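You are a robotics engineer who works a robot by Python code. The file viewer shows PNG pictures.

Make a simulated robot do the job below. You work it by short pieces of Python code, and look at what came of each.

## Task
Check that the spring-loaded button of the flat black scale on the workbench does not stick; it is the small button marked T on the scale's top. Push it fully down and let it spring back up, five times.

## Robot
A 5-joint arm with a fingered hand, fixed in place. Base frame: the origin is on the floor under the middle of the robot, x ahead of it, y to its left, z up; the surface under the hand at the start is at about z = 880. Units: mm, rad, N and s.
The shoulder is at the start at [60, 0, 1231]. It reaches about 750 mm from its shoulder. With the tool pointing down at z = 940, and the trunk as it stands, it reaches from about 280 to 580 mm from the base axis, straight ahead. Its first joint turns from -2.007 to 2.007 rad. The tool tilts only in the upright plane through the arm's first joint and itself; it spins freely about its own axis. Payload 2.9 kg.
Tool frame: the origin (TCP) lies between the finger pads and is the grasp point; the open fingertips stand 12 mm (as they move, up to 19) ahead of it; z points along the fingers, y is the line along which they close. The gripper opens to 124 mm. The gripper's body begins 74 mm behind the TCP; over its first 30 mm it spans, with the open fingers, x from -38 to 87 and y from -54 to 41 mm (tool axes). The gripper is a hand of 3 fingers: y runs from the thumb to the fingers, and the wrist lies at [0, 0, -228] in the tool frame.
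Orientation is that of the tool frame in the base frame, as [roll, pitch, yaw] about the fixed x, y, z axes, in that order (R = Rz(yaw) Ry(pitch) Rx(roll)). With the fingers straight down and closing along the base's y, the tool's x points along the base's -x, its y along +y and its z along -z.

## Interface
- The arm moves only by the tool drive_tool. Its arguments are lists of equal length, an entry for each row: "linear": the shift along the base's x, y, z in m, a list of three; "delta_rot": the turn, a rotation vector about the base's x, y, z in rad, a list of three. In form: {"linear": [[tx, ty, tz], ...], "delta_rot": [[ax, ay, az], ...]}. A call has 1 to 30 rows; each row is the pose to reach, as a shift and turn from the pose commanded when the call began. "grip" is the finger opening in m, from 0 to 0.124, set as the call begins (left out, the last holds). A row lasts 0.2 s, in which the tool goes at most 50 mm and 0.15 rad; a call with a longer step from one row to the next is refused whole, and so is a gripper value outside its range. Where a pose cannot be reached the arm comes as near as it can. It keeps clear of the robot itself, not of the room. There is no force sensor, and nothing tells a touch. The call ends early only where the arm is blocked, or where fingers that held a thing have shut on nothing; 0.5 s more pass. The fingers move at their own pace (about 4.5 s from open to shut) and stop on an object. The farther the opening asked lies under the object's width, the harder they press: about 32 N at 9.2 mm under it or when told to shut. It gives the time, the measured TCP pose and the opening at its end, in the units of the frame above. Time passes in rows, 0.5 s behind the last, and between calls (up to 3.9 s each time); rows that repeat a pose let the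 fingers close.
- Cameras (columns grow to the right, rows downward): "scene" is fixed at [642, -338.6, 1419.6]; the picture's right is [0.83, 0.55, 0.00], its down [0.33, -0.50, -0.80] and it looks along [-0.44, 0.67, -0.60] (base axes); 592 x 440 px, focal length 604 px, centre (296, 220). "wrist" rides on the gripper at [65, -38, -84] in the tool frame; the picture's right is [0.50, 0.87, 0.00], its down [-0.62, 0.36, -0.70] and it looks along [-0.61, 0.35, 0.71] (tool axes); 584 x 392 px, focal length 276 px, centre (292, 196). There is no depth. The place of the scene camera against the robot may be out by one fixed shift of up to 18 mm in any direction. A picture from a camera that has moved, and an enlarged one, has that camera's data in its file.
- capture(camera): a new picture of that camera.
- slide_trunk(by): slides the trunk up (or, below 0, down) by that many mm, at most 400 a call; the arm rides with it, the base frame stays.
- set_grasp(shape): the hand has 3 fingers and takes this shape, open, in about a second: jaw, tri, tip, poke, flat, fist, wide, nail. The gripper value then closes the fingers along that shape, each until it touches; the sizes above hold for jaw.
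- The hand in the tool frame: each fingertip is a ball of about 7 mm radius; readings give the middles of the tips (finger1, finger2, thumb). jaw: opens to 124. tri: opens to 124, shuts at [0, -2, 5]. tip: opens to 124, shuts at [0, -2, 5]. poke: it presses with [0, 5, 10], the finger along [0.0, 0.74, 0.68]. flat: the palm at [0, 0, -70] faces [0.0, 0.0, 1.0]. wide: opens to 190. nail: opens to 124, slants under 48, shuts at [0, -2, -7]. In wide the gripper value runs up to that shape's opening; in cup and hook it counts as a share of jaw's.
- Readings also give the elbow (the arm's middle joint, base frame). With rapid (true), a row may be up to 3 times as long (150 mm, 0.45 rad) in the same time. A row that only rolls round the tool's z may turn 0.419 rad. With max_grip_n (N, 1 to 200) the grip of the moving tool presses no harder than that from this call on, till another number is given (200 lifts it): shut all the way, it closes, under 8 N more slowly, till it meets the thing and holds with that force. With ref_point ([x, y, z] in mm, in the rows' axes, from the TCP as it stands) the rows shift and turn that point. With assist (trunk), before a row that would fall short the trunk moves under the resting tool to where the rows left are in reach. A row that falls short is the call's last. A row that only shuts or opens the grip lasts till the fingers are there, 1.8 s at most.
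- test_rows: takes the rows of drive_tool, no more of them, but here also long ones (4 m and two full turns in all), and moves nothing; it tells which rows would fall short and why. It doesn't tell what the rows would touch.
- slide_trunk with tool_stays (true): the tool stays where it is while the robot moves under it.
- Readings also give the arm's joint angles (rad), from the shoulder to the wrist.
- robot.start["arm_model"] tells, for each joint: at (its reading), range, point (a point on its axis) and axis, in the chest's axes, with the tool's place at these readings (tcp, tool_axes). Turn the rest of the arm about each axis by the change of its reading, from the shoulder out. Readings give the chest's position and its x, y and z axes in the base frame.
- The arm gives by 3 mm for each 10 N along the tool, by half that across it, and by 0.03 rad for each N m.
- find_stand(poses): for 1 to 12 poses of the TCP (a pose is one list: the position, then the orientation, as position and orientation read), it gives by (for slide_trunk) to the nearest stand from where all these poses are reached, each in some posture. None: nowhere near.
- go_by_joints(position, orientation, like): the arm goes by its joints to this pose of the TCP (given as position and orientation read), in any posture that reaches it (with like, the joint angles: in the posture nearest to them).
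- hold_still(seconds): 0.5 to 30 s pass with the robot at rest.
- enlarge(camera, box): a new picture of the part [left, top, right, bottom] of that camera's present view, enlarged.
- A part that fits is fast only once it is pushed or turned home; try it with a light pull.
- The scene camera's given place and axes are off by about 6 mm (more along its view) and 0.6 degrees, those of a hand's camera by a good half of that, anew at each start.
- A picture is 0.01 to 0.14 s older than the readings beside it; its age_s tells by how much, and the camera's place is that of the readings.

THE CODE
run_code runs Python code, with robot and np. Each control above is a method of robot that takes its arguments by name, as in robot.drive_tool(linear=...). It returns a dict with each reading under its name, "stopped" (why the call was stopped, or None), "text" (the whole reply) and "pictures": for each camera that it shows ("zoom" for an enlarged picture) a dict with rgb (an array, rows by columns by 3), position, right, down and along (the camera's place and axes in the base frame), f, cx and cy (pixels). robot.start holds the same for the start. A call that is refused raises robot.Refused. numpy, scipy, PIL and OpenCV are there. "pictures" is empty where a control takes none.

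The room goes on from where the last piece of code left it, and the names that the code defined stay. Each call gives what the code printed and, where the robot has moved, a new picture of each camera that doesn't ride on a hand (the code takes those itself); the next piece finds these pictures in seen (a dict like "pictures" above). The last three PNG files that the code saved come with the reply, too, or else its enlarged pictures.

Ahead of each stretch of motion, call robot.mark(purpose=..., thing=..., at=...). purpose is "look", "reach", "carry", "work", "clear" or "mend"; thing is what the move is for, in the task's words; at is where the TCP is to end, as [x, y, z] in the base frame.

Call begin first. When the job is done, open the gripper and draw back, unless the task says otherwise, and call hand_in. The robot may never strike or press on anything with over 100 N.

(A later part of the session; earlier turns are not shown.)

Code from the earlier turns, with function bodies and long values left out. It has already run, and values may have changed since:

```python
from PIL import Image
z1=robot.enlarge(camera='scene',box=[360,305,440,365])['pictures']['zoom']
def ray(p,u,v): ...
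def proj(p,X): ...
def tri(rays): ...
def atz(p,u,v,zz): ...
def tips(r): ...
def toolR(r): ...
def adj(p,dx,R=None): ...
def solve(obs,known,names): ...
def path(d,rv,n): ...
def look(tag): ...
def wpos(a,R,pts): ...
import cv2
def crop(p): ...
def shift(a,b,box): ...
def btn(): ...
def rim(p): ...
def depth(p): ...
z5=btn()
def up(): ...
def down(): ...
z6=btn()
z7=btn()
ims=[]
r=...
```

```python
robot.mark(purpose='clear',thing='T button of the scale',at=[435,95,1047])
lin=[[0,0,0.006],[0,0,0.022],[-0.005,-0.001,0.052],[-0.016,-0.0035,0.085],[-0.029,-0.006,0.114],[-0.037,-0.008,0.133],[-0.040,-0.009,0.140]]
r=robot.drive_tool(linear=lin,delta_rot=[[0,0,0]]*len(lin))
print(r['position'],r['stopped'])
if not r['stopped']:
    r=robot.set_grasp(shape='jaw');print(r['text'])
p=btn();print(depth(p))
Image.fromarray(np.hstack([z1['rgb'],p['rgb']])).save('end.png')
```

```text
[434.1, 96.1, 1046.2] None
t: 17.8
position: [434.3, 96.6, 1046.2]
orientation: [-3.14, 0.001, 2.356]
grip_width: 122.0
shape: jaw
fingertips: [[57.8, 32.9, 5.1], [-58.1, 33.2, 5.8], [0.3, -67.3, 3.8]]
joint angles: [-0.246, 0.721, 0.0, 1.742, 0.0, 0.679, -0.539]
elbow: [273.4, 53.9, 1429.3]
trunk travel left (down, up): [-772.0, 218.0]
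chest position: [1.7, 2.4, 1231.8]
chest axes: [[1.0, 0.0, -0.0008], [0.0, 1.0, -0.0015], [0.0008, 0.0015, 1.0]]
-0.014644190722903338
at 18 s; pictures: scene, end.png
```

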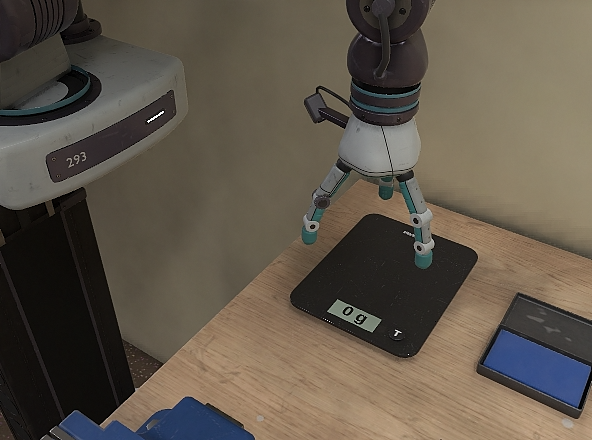

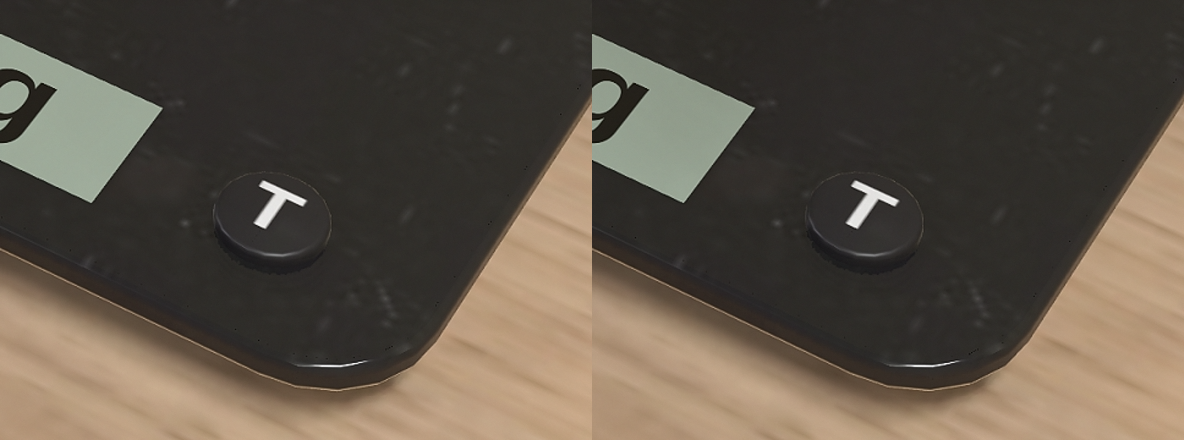

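Request:
hand_in()

```text
Handed in.
```

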